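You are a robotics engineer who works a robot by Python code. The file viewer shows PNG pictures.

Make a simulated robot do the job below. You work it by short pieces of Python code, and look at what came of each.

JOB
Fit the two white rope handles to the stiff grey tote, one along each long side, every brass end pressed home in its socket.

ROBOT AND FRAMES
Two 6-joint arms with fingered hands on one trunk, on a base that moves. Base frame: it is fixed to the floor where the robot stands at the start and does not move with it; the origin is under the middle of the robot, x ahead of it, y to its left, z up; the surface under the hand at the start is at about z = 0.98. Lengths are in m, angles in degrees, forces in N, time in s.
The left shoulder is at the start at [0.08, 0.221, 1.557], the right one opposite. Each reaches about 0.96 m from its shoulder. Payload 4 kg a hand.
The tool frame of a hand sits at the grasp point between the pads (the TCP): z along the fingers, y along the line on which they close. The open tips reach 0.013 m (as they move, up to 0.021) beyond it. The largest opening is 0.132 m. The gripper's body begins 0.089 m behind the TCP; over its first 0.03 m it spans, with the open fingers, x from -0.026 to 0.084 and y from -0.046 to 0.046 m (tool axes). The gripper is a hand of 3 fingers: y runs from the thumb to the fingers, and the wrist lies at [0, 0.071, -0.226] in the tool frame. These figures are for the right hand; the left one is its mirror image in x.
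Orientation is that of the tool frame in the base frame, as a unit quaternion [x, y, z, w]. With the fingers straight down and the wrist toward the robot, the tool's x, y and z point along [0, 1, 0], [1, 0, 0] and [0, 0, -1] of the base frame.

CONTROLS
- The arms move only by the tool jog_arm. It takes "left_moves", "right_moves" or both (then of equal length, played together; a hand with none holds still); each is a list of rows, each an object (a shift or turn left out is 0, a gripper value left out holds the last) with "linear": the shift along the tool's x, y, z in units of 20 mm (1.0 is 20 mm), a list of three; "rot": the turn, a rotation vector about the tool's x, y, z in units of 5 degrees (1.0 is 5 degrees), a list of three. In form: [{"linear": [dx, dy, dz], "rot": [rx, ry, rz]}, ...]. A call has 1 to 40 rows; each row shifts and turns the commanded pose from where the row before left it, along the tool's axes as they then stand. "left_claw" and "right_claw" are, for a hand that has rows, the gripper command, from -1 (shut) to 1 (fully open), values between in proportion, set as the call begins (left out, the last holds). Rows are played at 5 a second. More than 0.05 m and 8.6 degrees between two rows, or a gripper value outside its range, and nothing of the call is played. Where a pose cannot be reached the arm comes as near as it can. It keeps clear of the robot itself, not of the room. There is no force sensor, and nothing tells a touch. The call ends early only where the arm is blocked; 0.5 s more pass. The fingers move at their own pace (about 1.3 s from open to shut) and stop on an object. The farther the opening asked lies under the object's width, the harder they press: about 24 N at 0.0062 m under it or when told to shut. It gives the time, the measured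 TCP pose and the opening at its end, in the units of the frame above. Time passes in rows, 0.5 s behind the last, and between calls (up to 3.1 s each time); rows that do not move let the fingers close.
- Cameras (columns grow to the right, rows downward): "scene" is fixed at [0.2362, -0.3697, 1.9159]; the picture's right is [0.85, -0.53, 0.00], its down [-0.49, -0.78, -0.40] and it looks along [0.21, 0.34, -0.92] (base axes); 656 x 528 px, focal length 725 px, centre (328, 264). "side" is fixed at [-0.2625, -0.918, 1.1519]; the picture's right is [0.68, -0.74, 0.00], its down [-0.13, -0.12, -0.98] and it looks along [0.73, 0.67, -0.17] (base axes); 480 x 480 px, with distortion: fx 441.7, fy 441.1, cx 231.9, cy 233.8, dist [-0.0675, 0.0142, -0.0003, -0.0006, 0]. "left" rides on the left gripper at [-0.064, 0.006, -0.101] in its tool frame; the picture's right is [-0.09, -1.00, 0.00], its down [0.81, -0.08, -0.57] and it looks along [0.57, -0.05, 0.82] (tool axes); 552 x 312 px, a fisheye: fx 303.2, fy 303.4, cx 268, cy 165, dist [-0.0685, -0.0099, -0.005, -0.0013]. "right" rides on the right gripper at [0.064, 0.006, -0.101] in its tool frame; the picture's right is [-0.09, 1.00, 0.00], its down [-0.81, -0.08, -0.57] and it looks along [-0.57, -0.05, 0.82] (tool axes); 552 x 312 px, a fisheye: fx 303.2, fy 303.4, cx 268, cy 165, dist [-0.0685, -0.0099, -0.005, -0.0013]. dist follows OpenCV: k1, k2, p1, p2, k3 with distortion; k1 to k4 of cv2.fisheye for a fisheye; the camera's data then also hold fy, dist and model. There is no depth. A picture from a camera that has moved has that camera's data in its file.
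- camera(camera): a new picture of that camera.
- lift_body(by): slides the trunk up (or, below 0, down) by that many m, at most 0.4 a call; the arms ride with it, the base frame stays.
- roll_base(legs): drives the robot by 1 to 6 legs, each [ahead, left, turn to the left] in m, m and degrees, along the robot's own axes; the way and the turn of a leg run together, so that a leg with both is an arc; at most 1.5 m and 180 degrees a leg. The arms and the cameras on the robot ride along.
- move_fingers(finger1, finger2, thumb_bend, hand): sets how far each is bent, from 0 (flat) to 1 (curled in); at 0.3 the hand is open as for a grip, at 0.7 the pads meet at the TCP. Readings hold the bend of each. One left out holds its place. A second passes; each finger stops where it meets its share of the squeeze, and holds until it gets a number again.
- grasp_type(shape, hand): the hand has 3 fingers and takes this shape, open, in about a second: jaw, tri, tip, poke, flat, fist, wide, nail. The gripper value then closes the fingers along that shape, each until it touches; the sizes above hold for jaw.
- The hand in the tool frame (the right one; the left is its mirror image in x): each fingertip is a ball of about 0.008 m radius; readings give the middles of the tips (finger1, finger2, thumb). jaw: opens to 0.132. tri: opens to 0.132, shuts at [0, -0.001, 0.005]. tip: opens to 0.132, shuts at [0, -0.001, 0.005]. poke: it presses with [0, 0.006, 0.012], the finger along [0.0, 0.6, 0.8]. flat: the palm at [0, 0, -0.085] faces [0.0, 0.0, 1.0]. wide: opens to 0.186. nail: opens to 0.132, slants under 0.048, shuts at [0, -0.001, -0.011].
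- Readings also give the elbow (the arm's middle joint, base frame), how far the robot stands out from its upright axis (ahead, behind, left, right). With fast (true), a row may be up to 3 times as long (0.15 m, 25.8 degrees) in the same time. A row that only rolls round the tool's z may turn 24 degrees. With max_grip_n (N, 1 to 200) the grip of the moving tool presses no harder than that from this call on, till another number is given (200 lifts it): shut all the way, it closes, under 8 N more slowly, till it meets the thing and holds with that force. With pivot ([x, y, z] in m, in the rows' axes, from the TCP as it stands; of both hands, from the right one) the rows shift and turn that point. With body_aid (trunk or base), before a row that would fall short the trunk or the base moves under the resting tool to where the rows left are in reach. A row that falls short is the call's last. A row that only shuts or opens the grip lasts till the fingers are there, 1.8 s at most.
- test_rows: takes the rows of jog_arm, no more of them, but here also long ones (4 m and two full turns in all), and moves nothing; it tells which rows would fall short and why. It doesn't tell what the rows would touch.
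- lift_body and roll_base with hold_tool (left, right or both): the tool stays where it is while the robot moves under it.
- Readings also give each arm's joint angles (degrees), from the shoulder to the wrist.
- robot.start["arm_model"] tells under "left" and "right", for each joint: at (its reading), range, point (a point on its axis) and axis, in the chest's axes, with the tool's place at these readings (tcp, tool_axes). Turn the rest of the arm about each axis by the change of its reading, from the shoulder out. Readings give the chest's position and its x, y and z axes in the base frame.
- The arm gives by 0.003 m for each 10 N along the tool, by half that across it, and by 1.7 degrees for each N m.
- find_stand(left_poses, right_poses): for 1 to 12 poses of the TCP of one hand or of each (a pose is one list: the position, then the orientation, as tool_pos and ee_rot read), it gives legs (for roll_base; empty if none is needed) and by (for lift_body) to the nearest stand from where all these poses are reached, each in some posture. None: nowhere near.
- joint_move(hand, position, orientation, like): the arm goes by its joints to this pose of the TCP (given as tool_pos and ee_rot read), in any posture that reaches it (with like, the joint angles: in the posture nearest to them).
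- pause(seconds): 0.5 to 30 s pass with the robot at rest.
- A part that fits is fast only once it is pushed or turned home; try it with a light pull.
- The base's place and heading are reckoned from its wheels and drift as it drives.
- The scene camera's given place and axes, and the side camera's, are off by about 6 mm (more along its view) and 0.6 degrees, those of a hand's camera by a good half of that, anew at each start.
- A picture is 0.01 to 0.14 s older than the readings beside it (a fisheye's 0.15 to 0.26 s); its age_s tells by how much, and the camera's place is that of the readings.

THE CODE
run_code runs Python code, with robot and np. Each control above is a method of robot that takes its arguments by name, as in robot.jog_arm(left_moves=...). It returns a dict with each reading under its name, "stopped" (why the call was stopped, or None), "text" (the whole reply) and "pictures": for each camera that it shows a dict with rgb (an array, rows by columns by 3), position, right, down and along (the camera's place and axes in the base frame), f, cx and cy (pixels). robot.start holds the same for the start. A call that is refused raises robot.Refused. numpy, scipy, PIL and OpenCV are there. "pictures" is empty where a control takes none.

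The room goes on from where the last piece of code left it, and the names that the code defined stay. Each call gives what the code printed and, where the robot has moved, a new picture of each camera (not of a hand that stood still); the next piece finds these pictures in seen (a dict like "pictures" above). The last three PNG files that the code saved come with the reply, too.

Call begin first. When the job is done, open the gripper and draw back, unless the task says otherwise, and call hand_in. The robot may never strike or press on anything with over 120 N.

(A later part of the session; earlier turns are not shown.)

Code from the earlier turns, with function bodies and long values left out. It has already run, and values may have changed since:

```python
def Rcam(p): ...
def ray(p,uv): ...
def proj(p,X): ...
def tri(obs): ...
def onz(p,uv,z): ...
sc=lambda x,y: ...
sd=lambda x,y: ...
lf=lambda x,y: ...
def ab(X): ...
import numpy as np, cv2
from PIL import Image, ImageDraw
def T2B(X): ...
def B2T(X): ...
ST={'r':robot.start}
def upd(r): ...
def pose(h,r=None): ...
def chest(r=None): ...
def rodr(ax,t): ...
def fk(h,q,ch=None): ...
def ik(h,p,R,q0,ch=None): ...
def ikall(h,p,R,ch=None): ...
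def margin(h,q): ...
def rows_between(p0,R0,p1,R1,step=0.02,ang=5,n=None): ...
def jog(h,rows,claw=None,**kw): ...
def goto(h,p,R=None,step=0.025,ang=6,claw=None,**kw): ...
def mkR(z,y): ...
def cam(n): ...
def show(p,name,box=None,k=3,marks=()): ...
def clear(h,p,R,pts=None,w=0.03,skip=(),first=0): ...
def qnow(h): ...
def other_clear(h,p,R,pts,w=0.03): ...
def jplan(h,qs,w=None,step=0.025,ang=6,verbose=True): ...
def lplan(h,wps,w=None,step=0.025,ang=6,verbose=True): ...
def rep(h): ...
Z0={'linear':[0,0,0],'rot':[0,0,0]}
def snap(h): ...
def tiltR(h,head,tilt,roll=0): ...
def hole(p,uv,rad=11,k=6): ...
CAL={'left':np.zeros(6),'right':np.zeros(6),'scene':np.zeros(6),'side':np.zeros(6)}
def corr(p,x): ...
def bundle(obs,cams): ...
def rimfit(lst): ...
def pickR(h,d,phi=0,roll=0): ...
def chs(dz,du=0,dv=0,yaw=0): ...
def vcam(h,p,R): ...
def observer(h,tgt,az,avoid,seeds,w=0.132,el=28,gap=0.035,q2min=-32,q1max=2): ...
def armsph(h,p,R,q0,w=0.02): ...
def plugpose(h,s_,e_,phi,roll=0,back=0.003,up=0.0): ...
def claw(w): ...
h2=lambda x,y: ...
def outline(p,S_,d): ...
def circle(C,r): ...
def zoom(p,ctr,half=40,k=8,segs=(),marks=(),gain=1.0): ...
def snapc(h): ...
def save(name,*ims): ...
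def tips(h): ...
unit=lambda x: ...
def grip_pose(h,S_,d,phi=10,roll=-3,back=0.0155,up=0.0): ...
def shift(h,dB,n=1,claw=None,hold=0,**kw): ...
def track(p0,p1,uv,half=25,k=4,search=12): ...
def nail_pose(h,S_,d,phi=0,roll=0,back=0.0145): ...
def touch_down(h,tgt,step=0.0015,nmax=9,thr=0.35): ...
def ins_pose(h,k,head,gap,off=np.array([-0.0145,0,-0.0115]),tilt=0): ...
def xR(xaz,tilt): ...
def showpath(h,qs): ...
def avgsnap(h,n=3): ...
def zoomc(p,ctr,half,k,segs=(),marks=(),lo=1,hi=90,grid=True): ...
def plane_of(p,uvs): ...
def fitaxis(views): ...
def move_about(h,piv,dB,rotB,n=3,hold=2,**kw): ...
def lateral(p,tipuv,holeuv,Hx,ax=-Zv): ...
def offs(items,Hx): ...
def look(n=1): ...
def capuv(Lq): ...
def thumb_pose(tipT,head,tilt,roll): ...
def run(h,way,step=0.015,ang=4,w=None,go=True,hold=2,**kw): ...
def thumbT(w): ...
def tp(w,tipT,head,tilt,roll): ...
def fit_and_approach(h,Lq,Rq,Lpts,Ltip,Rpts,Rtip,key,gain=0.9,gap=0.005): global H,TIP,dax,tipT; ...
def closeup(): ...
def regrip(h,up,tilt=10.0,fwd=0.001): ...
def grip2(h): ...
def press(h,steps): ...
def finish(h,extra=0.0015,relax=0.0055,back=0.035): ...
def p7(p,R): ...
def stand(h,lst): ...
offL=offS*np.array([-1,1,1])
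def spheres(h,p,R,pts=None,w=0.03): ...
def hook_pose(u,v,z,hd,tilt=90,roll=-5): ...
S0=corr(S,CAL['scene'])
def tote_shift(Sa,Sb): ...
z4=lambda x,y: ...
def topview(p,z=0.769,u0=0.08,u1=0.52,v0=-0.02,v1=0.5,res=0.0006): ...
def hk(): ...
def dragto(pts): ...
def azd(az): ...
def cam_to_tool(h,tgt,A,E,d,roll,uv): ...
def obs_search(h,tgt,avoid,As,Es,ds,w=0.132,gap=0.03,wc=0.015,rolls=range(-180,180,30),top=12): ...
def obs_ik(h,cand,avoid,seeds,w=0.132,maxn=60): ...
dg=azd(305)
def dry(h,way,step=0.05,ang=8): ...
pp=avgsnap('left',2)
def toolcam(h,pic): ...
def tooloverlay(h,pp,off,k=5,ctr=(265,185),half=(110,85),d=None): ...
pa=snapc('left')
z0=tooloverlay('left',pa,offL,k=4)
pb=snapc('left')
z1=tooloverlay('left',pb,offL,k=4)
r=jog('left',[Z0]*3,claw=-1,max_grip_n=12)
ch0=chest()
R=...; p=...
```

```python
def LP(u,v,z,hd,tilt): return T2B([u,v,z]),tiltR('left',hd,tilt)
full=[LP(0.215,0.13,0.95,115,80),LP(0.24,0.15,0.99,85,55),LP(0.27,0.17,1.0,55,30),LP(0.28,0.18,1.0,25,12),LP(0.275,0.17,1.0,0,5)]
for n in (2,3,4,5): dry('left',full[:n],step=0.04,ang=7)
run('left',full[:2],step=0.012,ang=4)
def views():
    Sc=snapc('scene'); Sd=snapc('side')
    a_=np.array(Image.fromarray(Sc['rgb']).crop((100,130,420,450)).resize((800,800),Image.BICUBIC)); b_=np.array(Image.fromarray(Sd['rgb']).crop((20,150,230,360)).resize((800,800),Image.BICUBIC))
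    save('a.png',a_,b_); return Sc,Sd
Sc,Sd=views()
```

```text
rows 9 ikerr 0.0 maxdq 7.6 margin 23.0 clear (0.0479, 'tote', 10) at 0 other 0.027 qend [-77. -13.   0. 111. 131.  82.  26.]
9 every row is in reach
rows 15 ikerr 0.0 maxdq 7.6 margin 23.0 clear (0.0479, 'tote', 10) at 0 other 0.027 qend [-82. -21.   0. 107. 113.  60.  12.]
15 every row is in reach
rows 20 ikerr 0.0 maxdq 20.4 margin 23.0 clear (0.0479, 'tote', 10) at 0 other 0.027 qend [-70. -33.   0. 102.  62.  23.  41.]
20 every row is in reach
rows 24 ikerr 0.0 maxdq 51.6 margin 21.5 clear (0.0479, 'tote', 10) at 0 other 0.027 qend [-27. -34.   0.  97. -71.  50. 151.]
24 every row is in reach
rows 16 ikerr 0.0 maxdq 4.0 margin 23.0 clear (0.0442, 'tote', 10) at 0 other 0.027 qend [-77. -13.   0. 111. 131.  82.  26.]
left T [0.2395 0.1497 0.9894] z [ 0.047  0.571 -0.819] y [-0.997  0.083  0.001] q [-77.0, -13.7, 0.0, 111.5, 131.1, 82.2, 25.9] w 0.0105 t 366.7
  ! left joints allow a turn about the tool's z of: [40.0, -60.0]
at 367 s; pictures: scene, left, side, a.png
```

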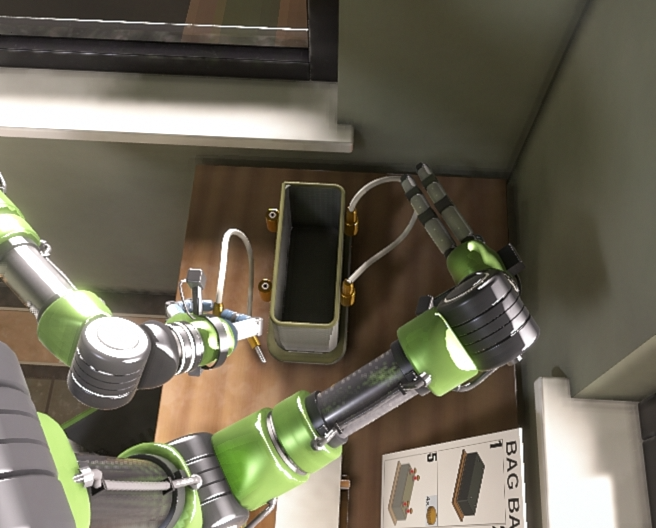

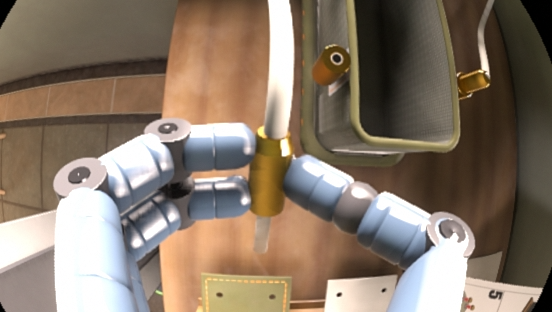

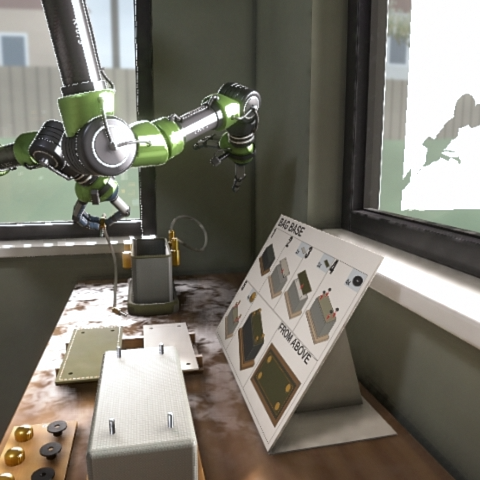

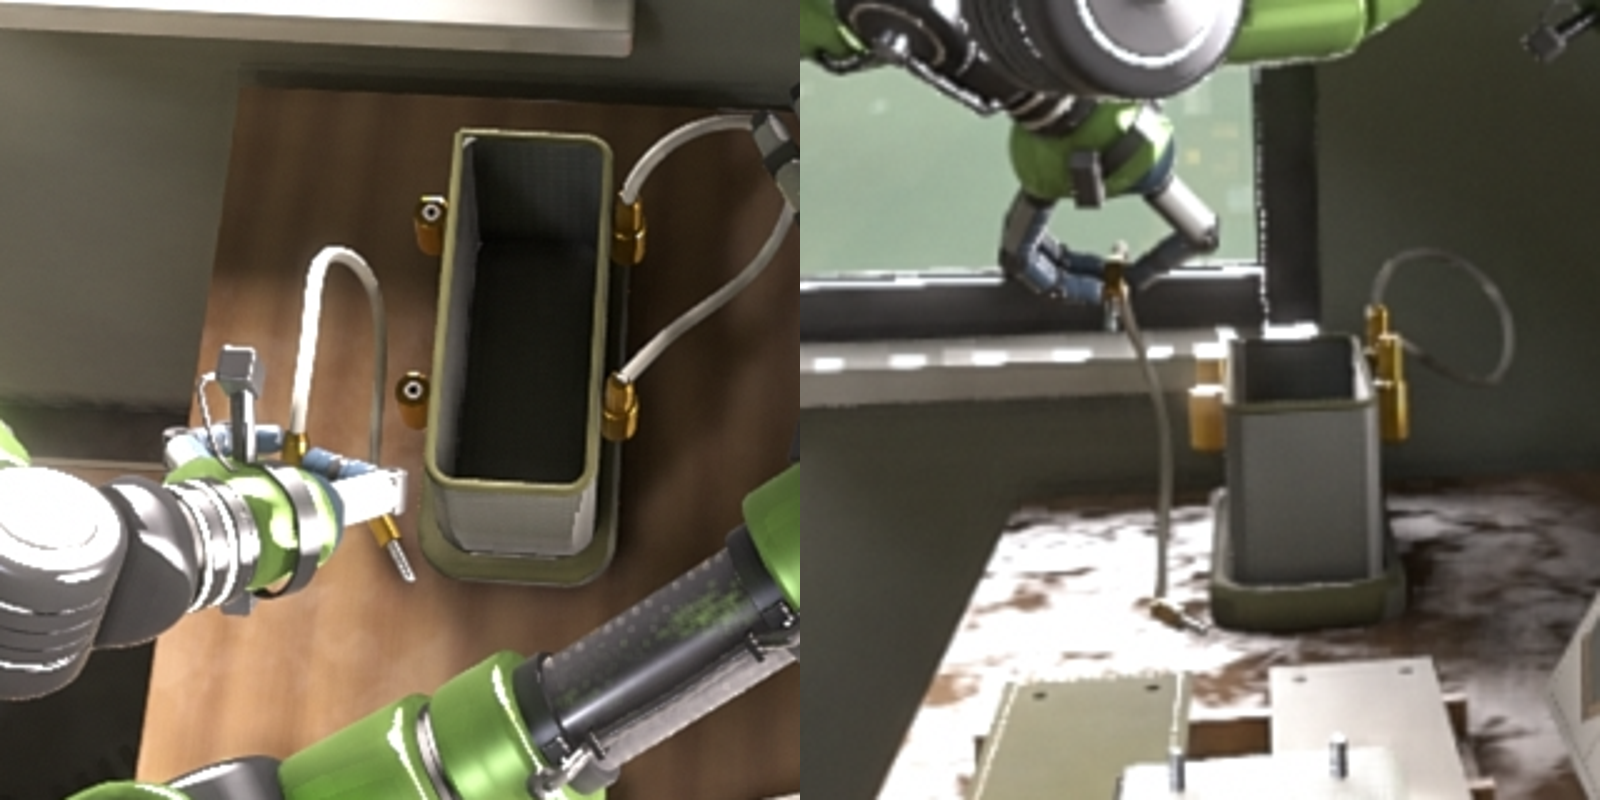

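```python
way=[LP(0.21,0.17,1.03,95,55),LP(0.185,0.19,1.07,100,55)]
dry('left',way+[LP(0.18,0.22,1.09,100,55),LP(0.18,0.27,1.0,100,50)])
run('left',way,step=0.01,ang=3,hold=4)
Sc,Sd=views()
```

```text
rows 8 ikerr 0.0 maxdq 5.7 margin 14.3 clear (0.1142, 'tote', 9) at 0 other 0.033 qend [-64. -25.   0. 119. 127.  83.  27.]
8 every row is in reach
rows 12 ikerr 0.0 maxdq 1.9 margin 14.4 clear (0.1001, 'tote', 9) at 0 other 0.029 qend [-76. -17.   0. 127. 128. 101.  25.]
left T [0.1843 0.1913 1.0718] z [-0.102  0.566 -0.818] y [-0.985 -0.173  0.003] q [-76.2, -16.9, 0.0, 127.8, 127.6, 101.0, 24.4] w 0.0105 t 370.8
  ! left joints allow a turn about the tool's z of: [50.0, -30.0]
at 371 s; pictures: scene, left, side, a.png
```

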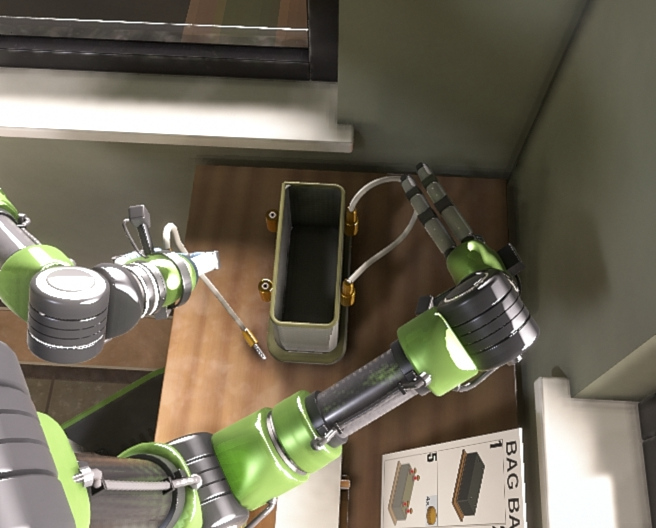

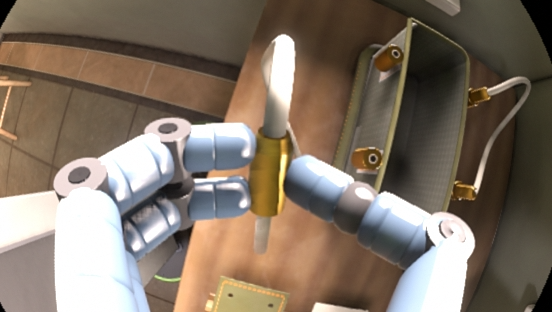

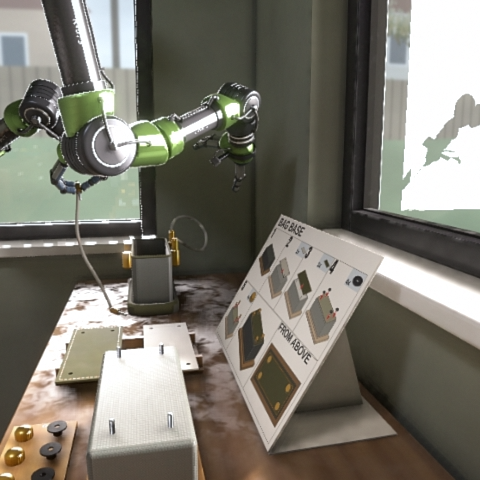

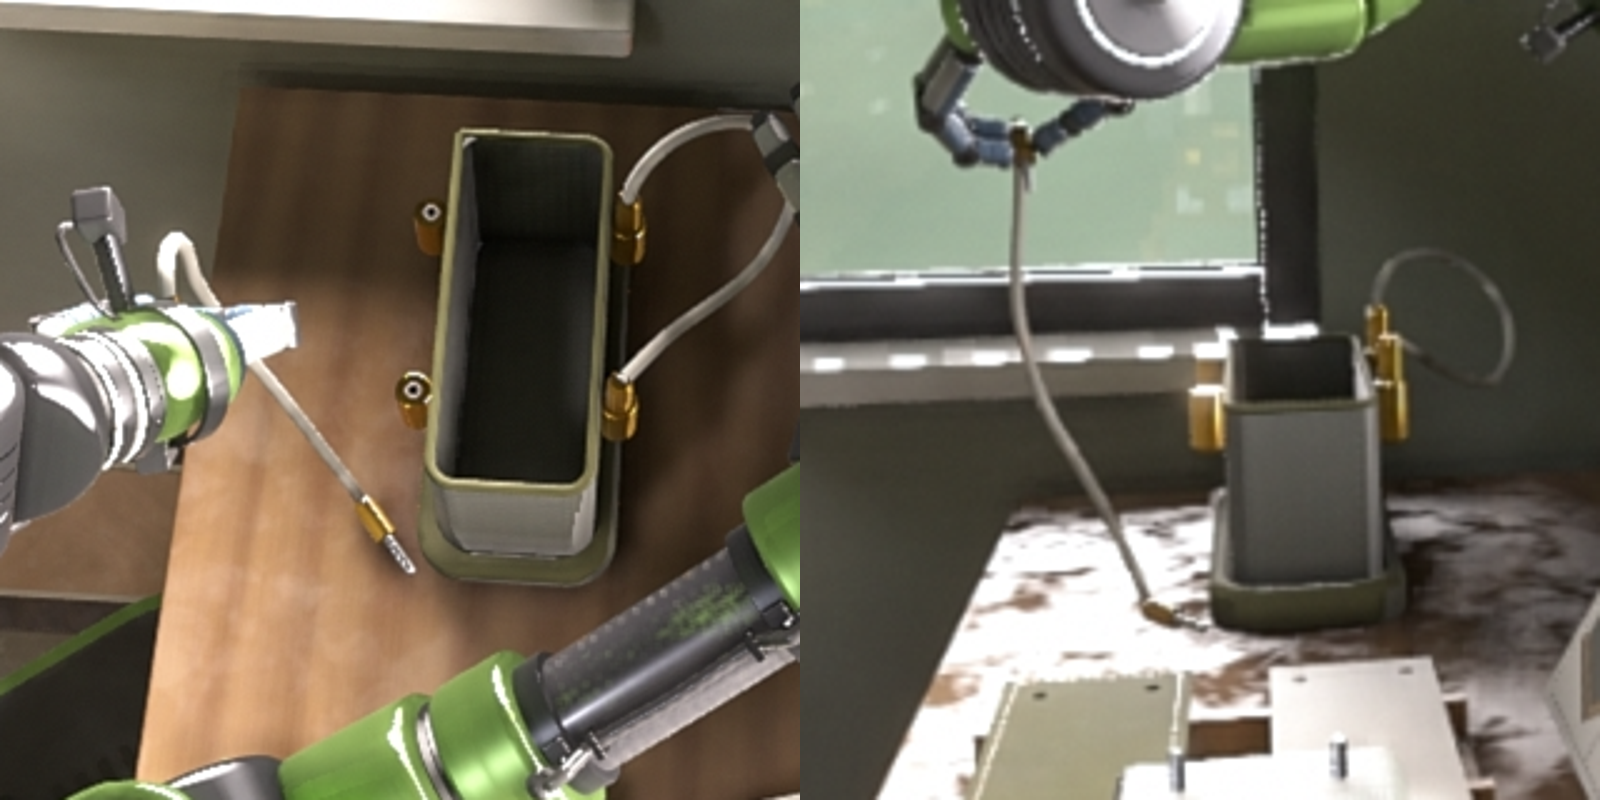

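```python
ims=[]
for way in ([LP(0.16,0.205,1.07,115,62)],[LP(0.135,0.22,1.07,125,68)]):
    if run('left',way,step=0.008,ang=3,hold=4):
        Sc=snapc('scene'); ims.append(topview(Sc,u1=0.42,v0=0.05,v1=0.45)[0])
views(); save('b.png',*ims)
```

```text
rows 6 ikerr 0.0 maxdq 1.7 margin 8.8 clear (0.1842, 'sR1', 9) at 0 other 0.076 qend [-71. -19.   0. 131. 130. 106.  34.]
left T [0.162  0.2047 1.0692] z [-0.198  0.428 -0.882] y [-0.907 -0.421  0.   ] q [-70.8, -18.7, 0.0, 131.2, 129.8, 106.2, 34.4] w 0.0105 t 372.9
  ! left joints allow a turn about the tool's z of: [50.0, -20.0]
rows 4 ikerr 0.0 maxdq 2.2 margin 7.4 clear (0.1738, 'wallV', 19) at 3 other 0.103 qend [-66. -23.   0. 136. 132. 108.  43.]
left T [0.1335 0.2206 1.0692] z [-0.216  0.311 -0.925] y [-0.82  -0.573 -0.002] q [-67.0, -23.7, 0.0, 136.6, 132.2, 108.0, 43.0] w 0.0105 t 374.9
  ! left joints allow a turn about the tool's z of: [40.0, -10.0]
at 375 s; pictures: scene, left, side, a.png, b.png
```

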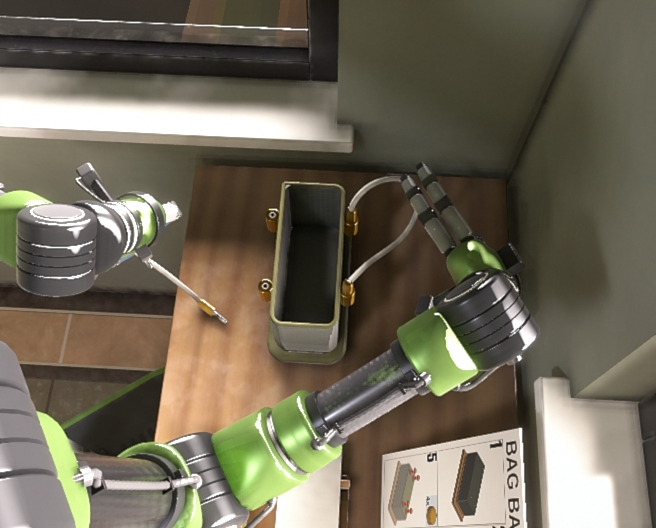

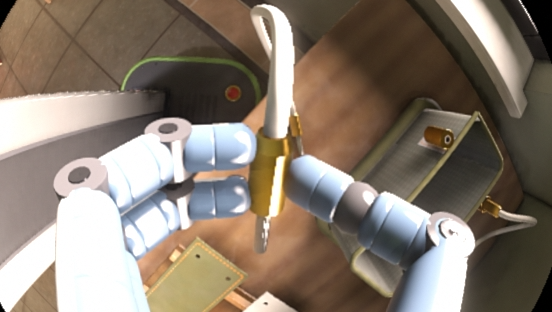

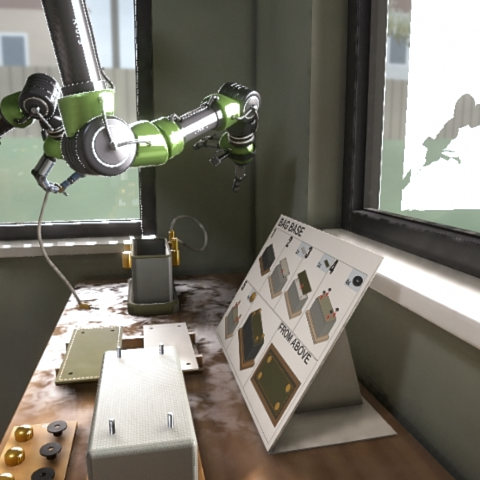

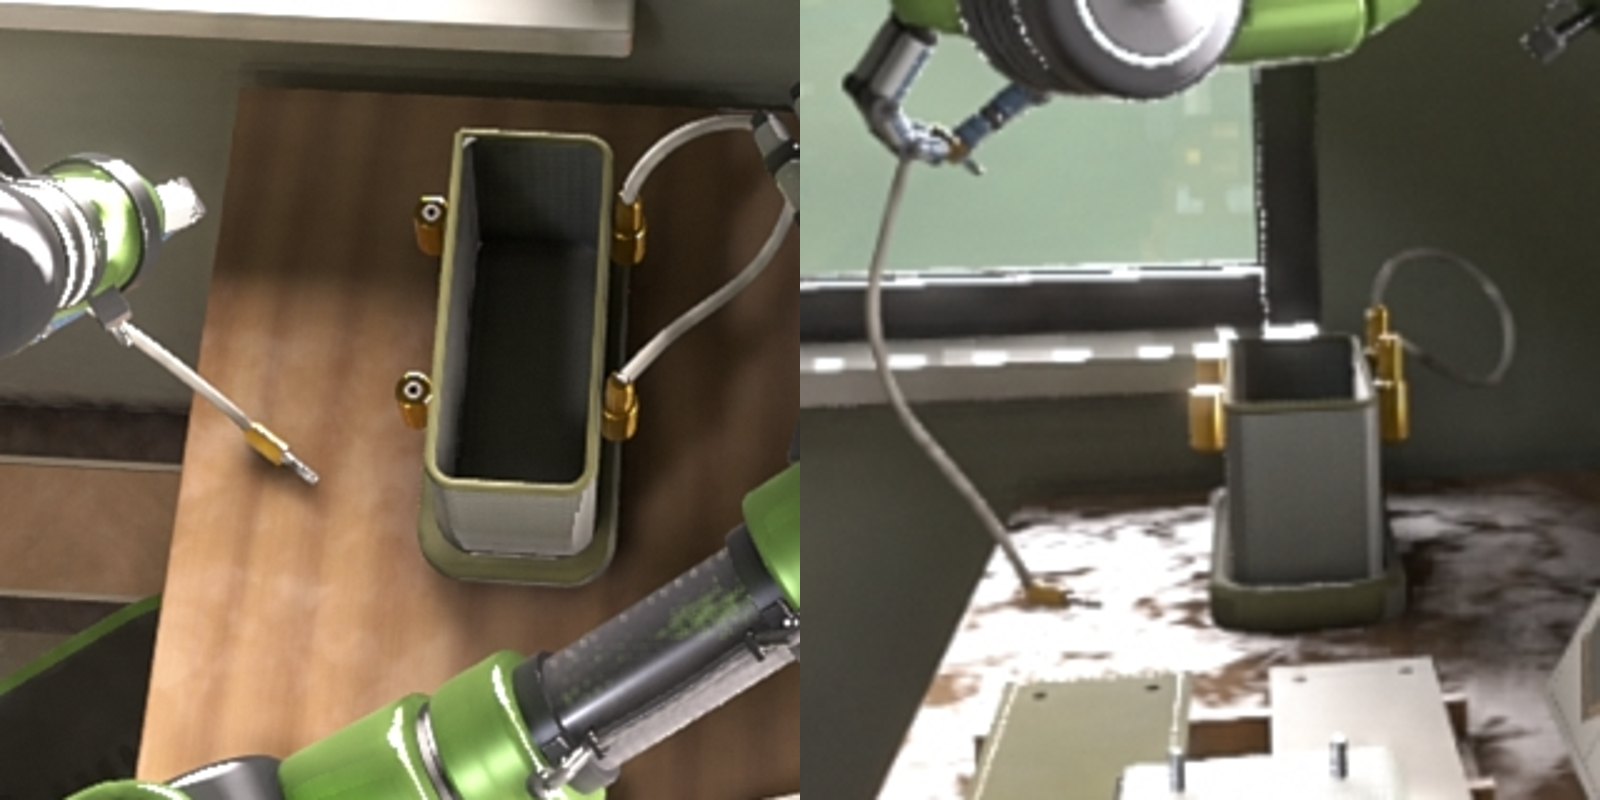

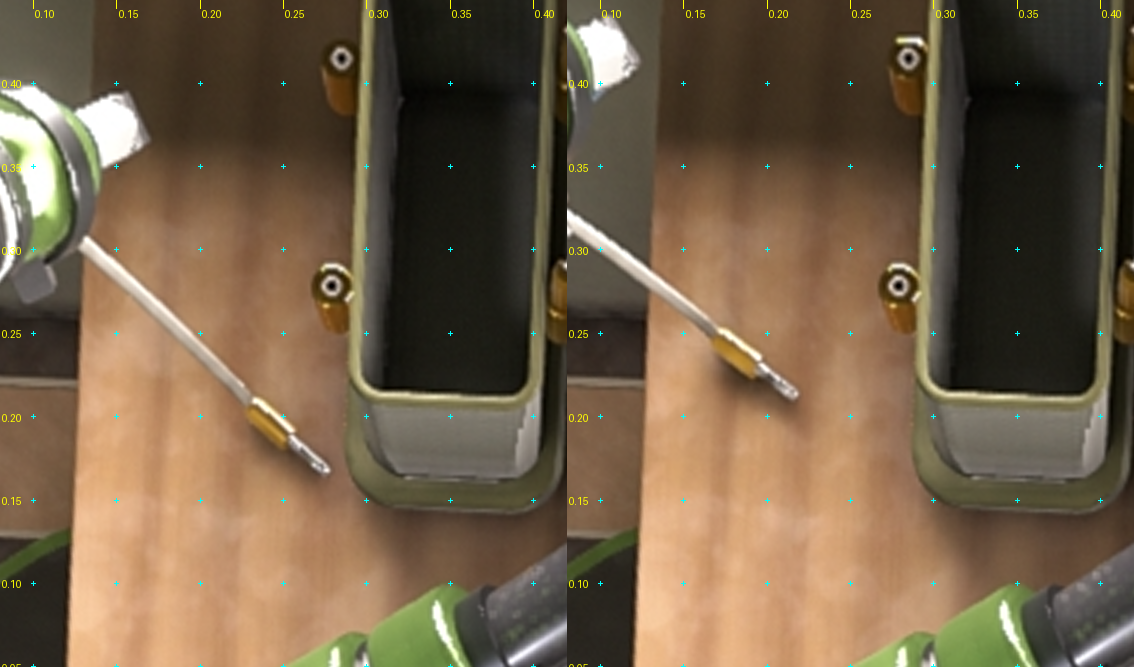

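```python
ims=[]
for way in ([LP(0.15,0.24,1.03,115,58),LP(0.18,0.27,1.01,100,42)],[LP(0.225,0.305,1.0,85,22)],[LP(0.265,0.33,1.0,62,5)]):
    if run('left',way,step=0.01,ang=3.5,hold=3):
        Sc=snapc('scene'); ims.append(topview(Sc,u1=0.42,v0=0.1,v1=0.6)[0])
    else: break
views(); save('b.png',*ims)
```

```text
rows 12 ikerr 0.0 maxdq 2.6 margin 9.0 clear (0.1251, 'sR1', 9) at 11 other 0.092 qend [-68. -22.   0. 115. 121.  89.  25.]
left T [0.1808 0.2693 1.0098] z [-0.13   0.727 -0.674] y [-0.984 -0.177 -0.002] q [-68.3, -22.4, 0.0, 116.1, 121.3, 88.9, 25.6] w 0.0105 t 378.0
  ! left joints allow a turn about the tool's z of: [60.0, -50.0]
rows 8 ikerr 0.0 maxdq 2.3 margin 27.8 clear (0.0956, 'tote', 10) at 7 other 0.092 qend [-67. -21.   0. 102. 105.  74.  20.]
left T [0.225  0.3041 1.0003] z [ 0.085  0.922 -0.377] y [-0.996  0.091 -0.002] q [-67.1, -21.9, 0.0, 102.7, 104.9, 74.6, 19.8] w 0.0105 t 380.5
  ! left joints allow a turn about the tool's z of: [110.0, -80.0]
rows 9 ikerr 0.0 maxdq 5.5 margin 39.4 clear (0.0796, 'tote', 10) at 8 other 0.126 qend [-56. -27.   0.  94.  73.  47.  31.]
left T [0.2647 0.3304 0.9991] z [ 0.467  0.881 -0.082] y [-0.883  0.469  0.004] q [-56.4, -26.9, 0.0, 93.8, 72.9, 47.8, 31.3] w 0.0105 t 383.1
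  ! left joints allow a turn about the tool's z of: [150.0, -100.0]
at 383 s; pictures: scene, left, side, a.png, b.png
```

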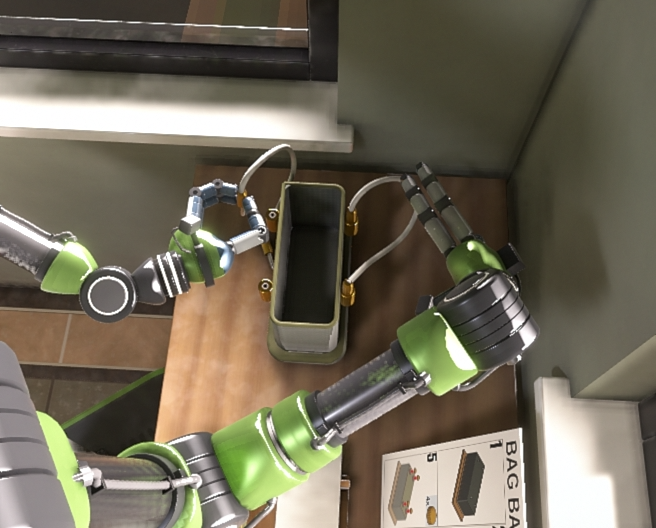

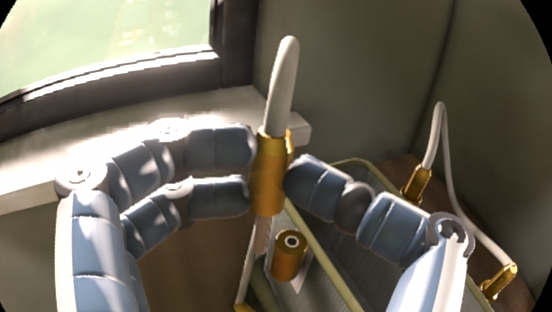

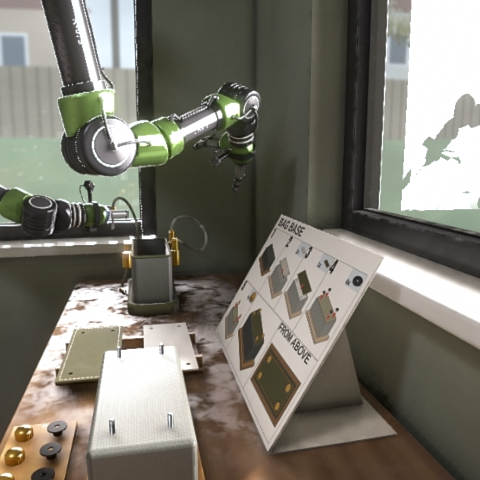

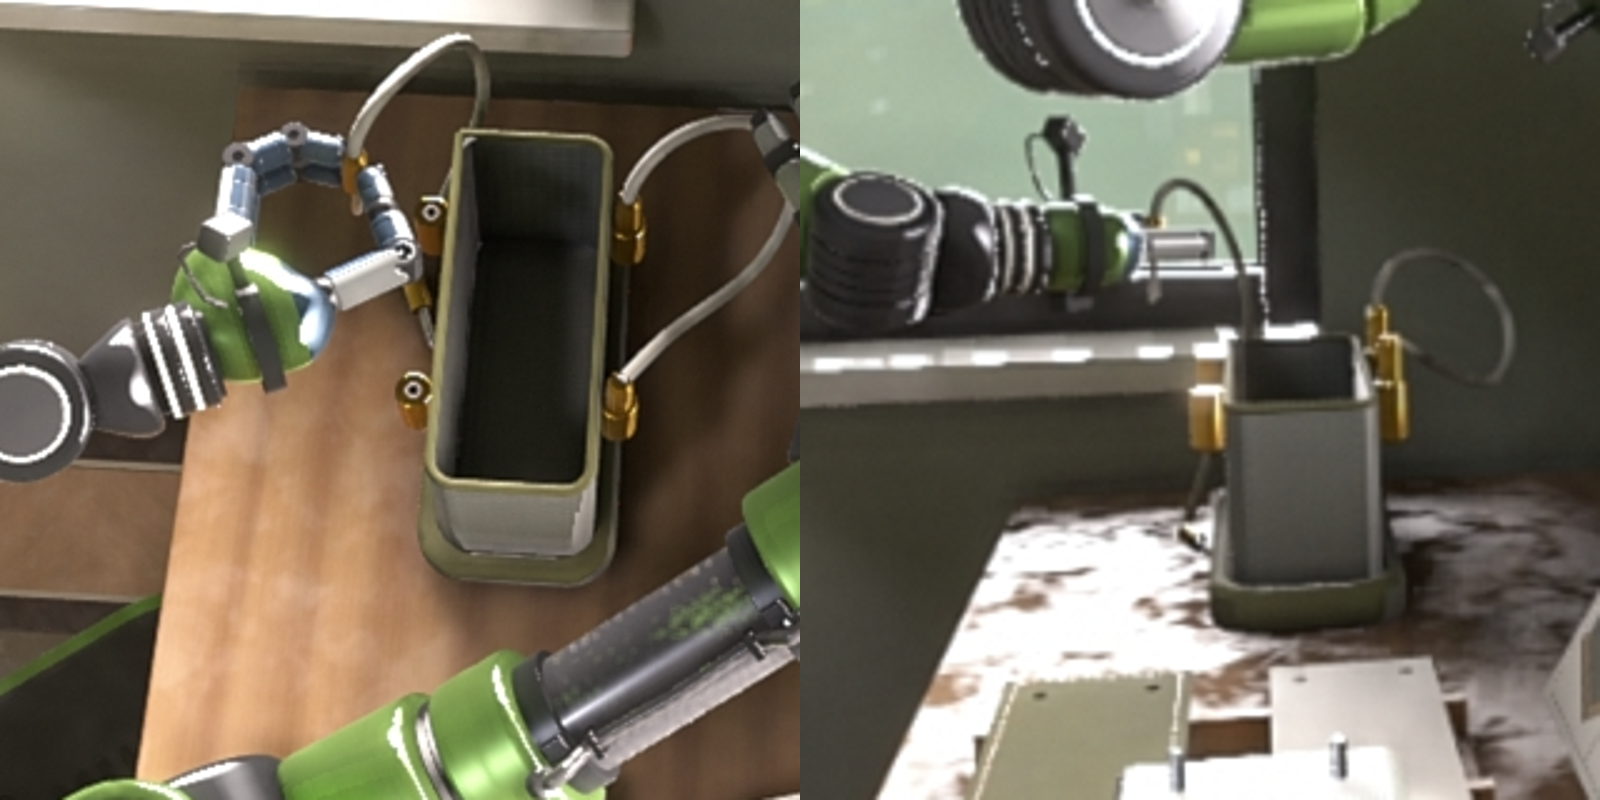

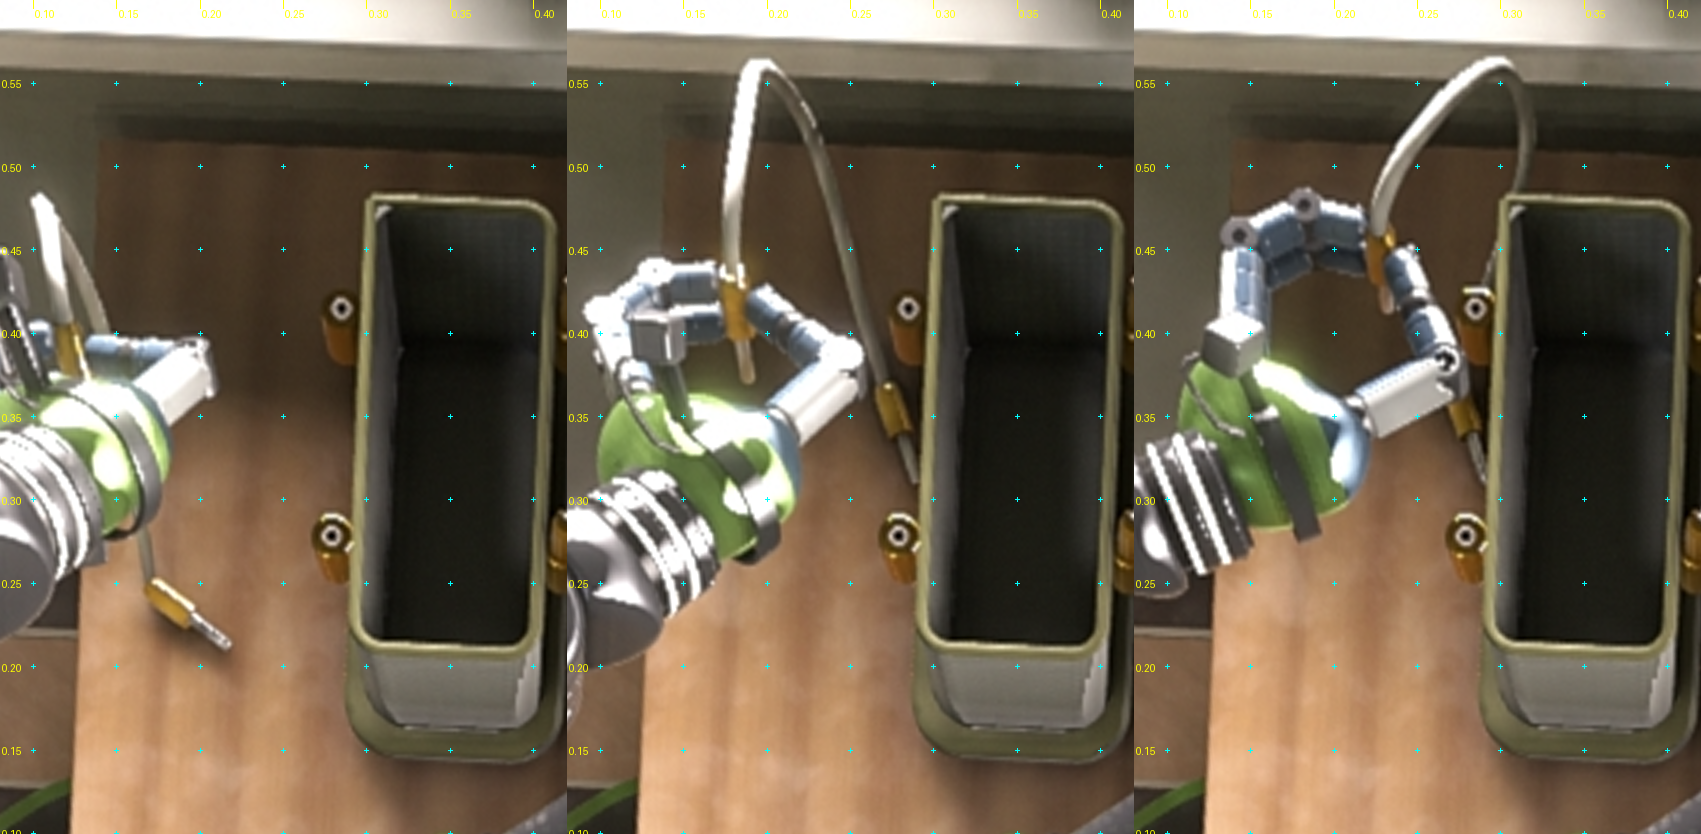

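```python
print(tote_shift(S0,avgsnap('scene',2)))
if run('left',[LP(0.225,0.305,1.0,85,22),LP(0.185,0.27,1.02,98,40)],step=0.01,ang=3.5,hold=3):
    Sc=snapc('scene'); save('b.png',topview(Sc,u1=0.42,v0=0.1,v1=0.6)[0])
views()
print([k for k in robot.start.keys()]); print(robot.start['text'][:3000])
```

```text
[array([-5.5,  1.3]), array([-1.9,  1.6])]
rows 16 ikerr 0.0 maxdq 5.3 margin 26.3 clear (0.0805, 'tote', 10) at 0 other 0.089 qend [-69. -22.   0. 116. 120.  89.  23.]
left T [0.1853 0.2707 1.0223] z [-0.113  0.757 -0.643] y [-0.99  -0.143  0.005] q [-69.0, -22.1, 0.0, 116.8, 119.8, 89.3, 22.3] w 0.01 t 387.3
  ! left joints allow a turn about the tool's z of: [70.0, -60.0]
['stopped', 'text', 'time', 'left_tool_pos', 'left_ee_rot', 'left_grip_width', 'left_shape', 'left_bend', 'left_fingertips', 'left_joint angles', 'left_elbow', 'right_tool_pos', 'right_ee_rot', 'right_grip_width', 'right_shape', 'right_bend', 'right_fingertips', 'right_joint angles', 'right_elbow', 'trunk travel left (down, up)', 'robot x, y, heading', 'stands out', 'chest position', 'chest axes', 'pictures', 'arm_model']
time: 0.0
left_tool_pos: [0.5829, 0.0916, 0.9417]
left_ee_rot: [0.707, 0.707, 0.0, -0.002]
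left_grip_width: 0.1321
left_shape: jaw
left_bend: [0.3, 0.3, 0.3]
left_fingertips: [[-0.0112, 0.0743, 0.0056], [0.0119, 0.0744, 0.0053], [-0.0003, -0.0755, 0.004]]
left_joint angles: [-12.6, 38.4, 0.0, 38.0, 8.9, -115.4, 13.6]
left_elbow: [0.334, 0.1626, 1.2861]
right_tool_pos: [0.3348, -0.705, 0.9954]
right_ee_rot: [0.707, 0.707, 0.0, -0.002]
right_grip_width: 0.1321
right_shape: jaw
right_bend: [0.3, 0.3, 0.3]
right_fingertips: [[0.012, 0.0731, 0.0052], [-0.0115, 0.0745, 0.0047], [-0.0005, -0.0749, 0.0034]]
right_joint angles: [56.2, 33.9, 0.0, 55.1, -34.6, -110.2, -62.3]
right_elbow: [0.2139, -0.4225, 1.2688]
trunk travel left (down, up): [-0.809, 0.031]
robot x, y, heading: [0.0017, -0.0007, 0.0]
stands out: [0.716, 0.29, 0.304, 0.759]
chest position: [0.0047, -0.0016, 1.5567]
chest axes: [[1.0, 0.0001, -0.0024], [-0.0001, 1.0, 0.0013], [0.0024, -0.0013, 1.0]]
at 388 s; pictures: scene, left, side, b.png, a.png
```

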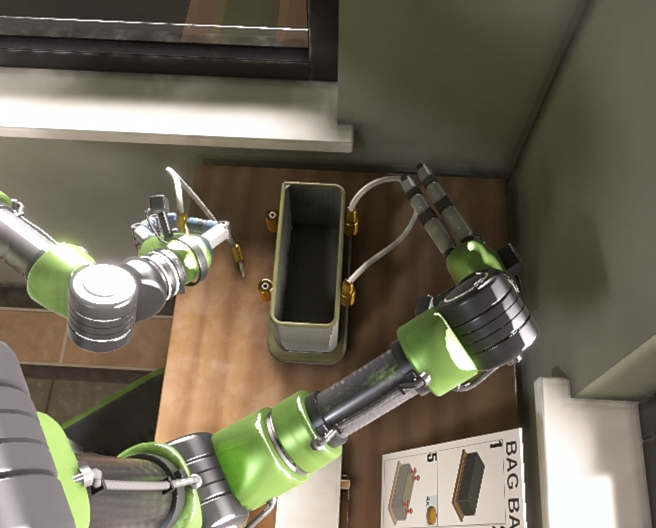

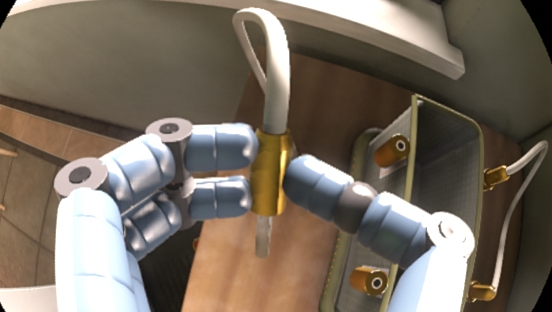

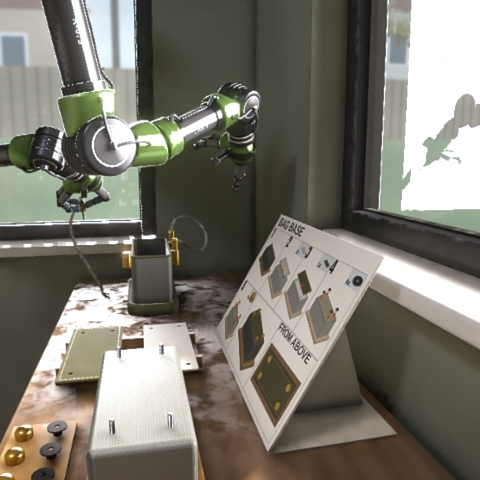

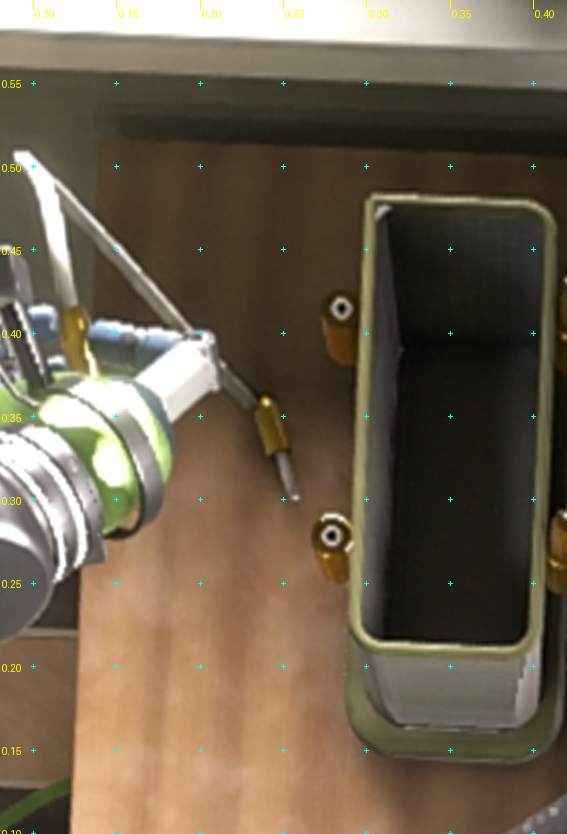

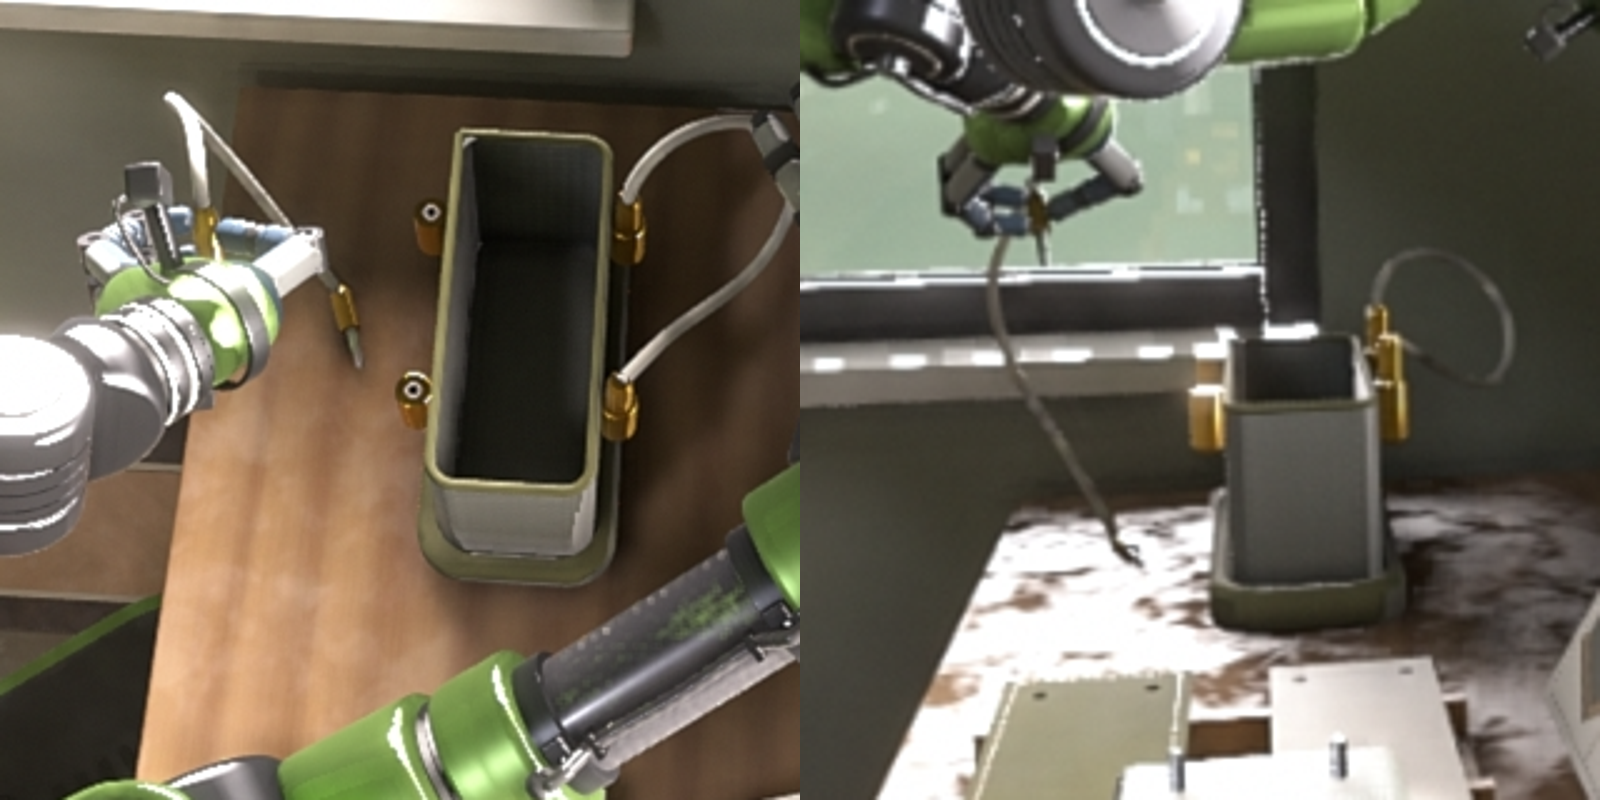

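```python
print(ST['r']['trunk travel left (down, up)'])
r=upd(robot.lift_body(by=0.04)); rep('left'); print(ST['r']['trunk travel left (down, up)'],chest()[0])
P=[LP(0.17,0.31,1.09,92,22),LP(0.17,0.35,1.13,85,8),LP(0.18,0.35,1.23,80,3),LP(0.23,0.32,1.24,50,0),LP(0.27,0.29,1.24,22,0),LP(0.27,0.29,1.17,22,0),LP(0.305,0.345,0.98,22,0)]
for n in range(1,len(P)+1): dry('left',P[:n],step=0.045,ang=8)
```

```text
[-0.792, 0.048]
left T [0.1843 0.2716 1.0621] z [-0.113  0.757 -0.643] y [-0.99  -0.143  0.005] q [-69.0, -22.1, 0.0, 116.9, 119.8, 89.3, 22.3] w 0.0099 t 389.0
[-0.832, 0.008] [ 0.0028 -0.      1.5783]
rows 3 ikerr 0.0 maxdq 4.4 margin 25.8 clear (0.1524, 'wallV', 19) at 2 other 0.096 qend [-72. -26.   0. 114. 107.  88.  16.]
3 every row is in reach
rows 5 ikerr 0.0 maxdq 6.0 margin 25.8 clear (0.138, 'wallV', 19) at 4 other 0.096 qend [-69. -32.   0. 115.  95.  79.  11.]
5 every row is in reach
rows 8 ikerr 0.0 maxdq 6.0 margin 16.5 clear (0.1267, 'wallV', 19) at 7 other 0.096 qend [-68. -36.   0. 130.  94.  75.  -3.]
8 every row is in reach
rows 12 ikerr 0.0 maxdq 14.8 margin 12.9 clear (0.1112, 'wallV', 19) at 9 other 0.096 qend [-56. -47.   0. 134.  86.  33.   4.]
12 every row is in reach
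rows 16 ikerr 6.2 maxdq 122.9 margin 0.0 clear (0.1112, 'wallV', 19) at 9 other 0.096 qend [-10. -46.   0. 132. -84.  41. 172.]
16 left hand would fall short: row 14, 15, 16 (row 14: the arm can't take that pose from this posture; short by 0.005 m and 3.0 degrees; another posture of the arm reaches the last pose; with body_aid the robot looks for a place from which the rows are 
rows 18 ikerr 6.2 maxdq 122.9 margin 0.0 clear (0.1112, 'wallV', 19) at 9 other 0.096 qend [ -8. -43.   0. 121. -78.  44. 163.]
18 left hand would fall short: row 14, 15, 16 (row 14: the arm can't take that pose from this posture; short by 0.005 m and 3.0 degrees; another posture of the arm reaches the last pose; with body_aid the robot looks for a place from which the rows are 
rows 23 ikerr 6.2 maxdq 122.9 margin 0.0 clear (0.0491, 'tote', 0) at 22 other 0.096 qend [  5. -20.   0.  74. -68.  63. 138.]
23 left hand would fall short: row 14, 15, 16 (row 14: the arm can't take that pose from this posture; short by 0.005 m and 3.0 degrees; another posture of the arm reaches the last pose; with body_aid the robot looks for a place from which the rows are
at 390 s; pictures: scene, right, left, side
```

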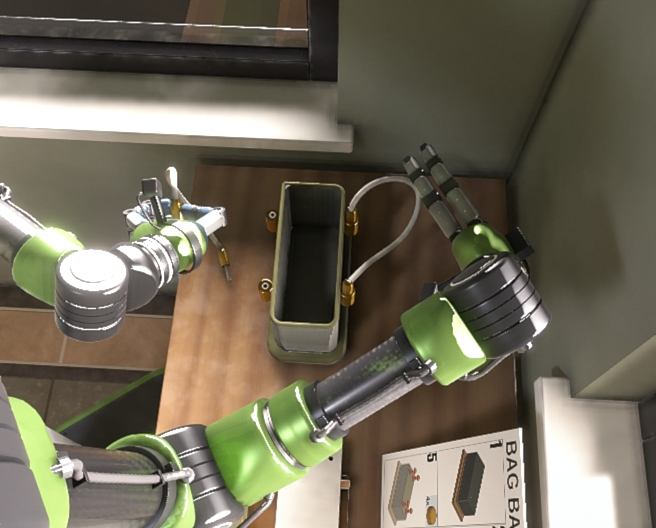

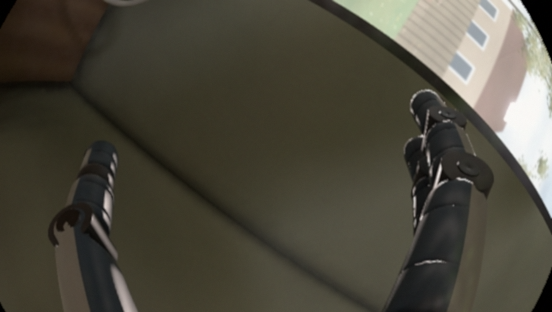

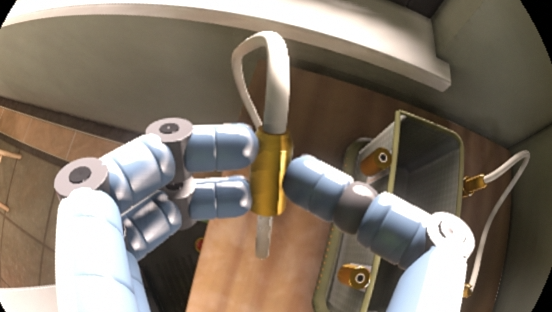

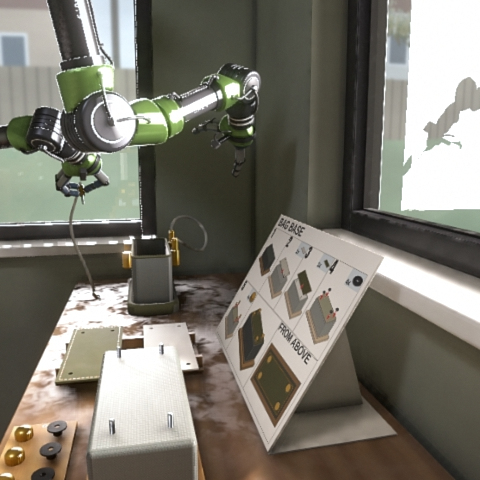

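```python
def views2():
    Sc=snapc('scene'); Sd=snapc('side')
    a_=np.array(Image.fromarray(Sc['rgb']).crop((40,60,420,440)).resize((760,760),Image.BICUBIC)); b_=np.array(Image.fromarray(Sd['rgb']).crop((0,100,250,350)).resize((760,760),Image.BICUBIC))
    return np.hstack([a_,b_])
ims=[]
for way in ([LP(0.17,0.31,1.07,92,22)],[LP(0.165,0.34,1.10,85,8)]):
    if run('left',way,step=0.008,ang=2.5,hold=3): ims.append(views2())
save('a.png',np.vstack(ims))
```

```text
rows 8 ikerr 0.0 maxdq 1.7 margin 26.0 clear (0.1545, 'wallV', 19) at 7 other 0.092 qend [-72. -26.   0. 110. 107.  87.  19.]
left T [0.1714 0.3098 1.0698] z [-0.027  0.926 -0.376] y [-1.    -0.031 -0.003] q [-72.6, -26.1, 0.0, 110.7, 106.4, 87.4, 19.7] w 0.0099 t 391.8
  ! left joints allow a turn about the tool's z of: [100.0, -60.0]
rows 7 ikerr 0.0 maxdq 1.7 margin 28.5 clear (0.1351, 'wallV', 19) at 6 other 0.125 qend [-72. -31.   0. 109.  95.  83.  16.]
left T [0.1645 0.3397 1.1   ] z [ 0.088  0.985 -0.145] y [-0.996  0.09   0.001] q [-72.8, -31.2, 0.0, 109.5, 95.1, 83.2, 16.3] w 0.0099 t 394.3
  ! left joints allow a turn about the tool's z of: [100.0, -70.0]
at 394 s; pictures: scene, left, side, a.png
```

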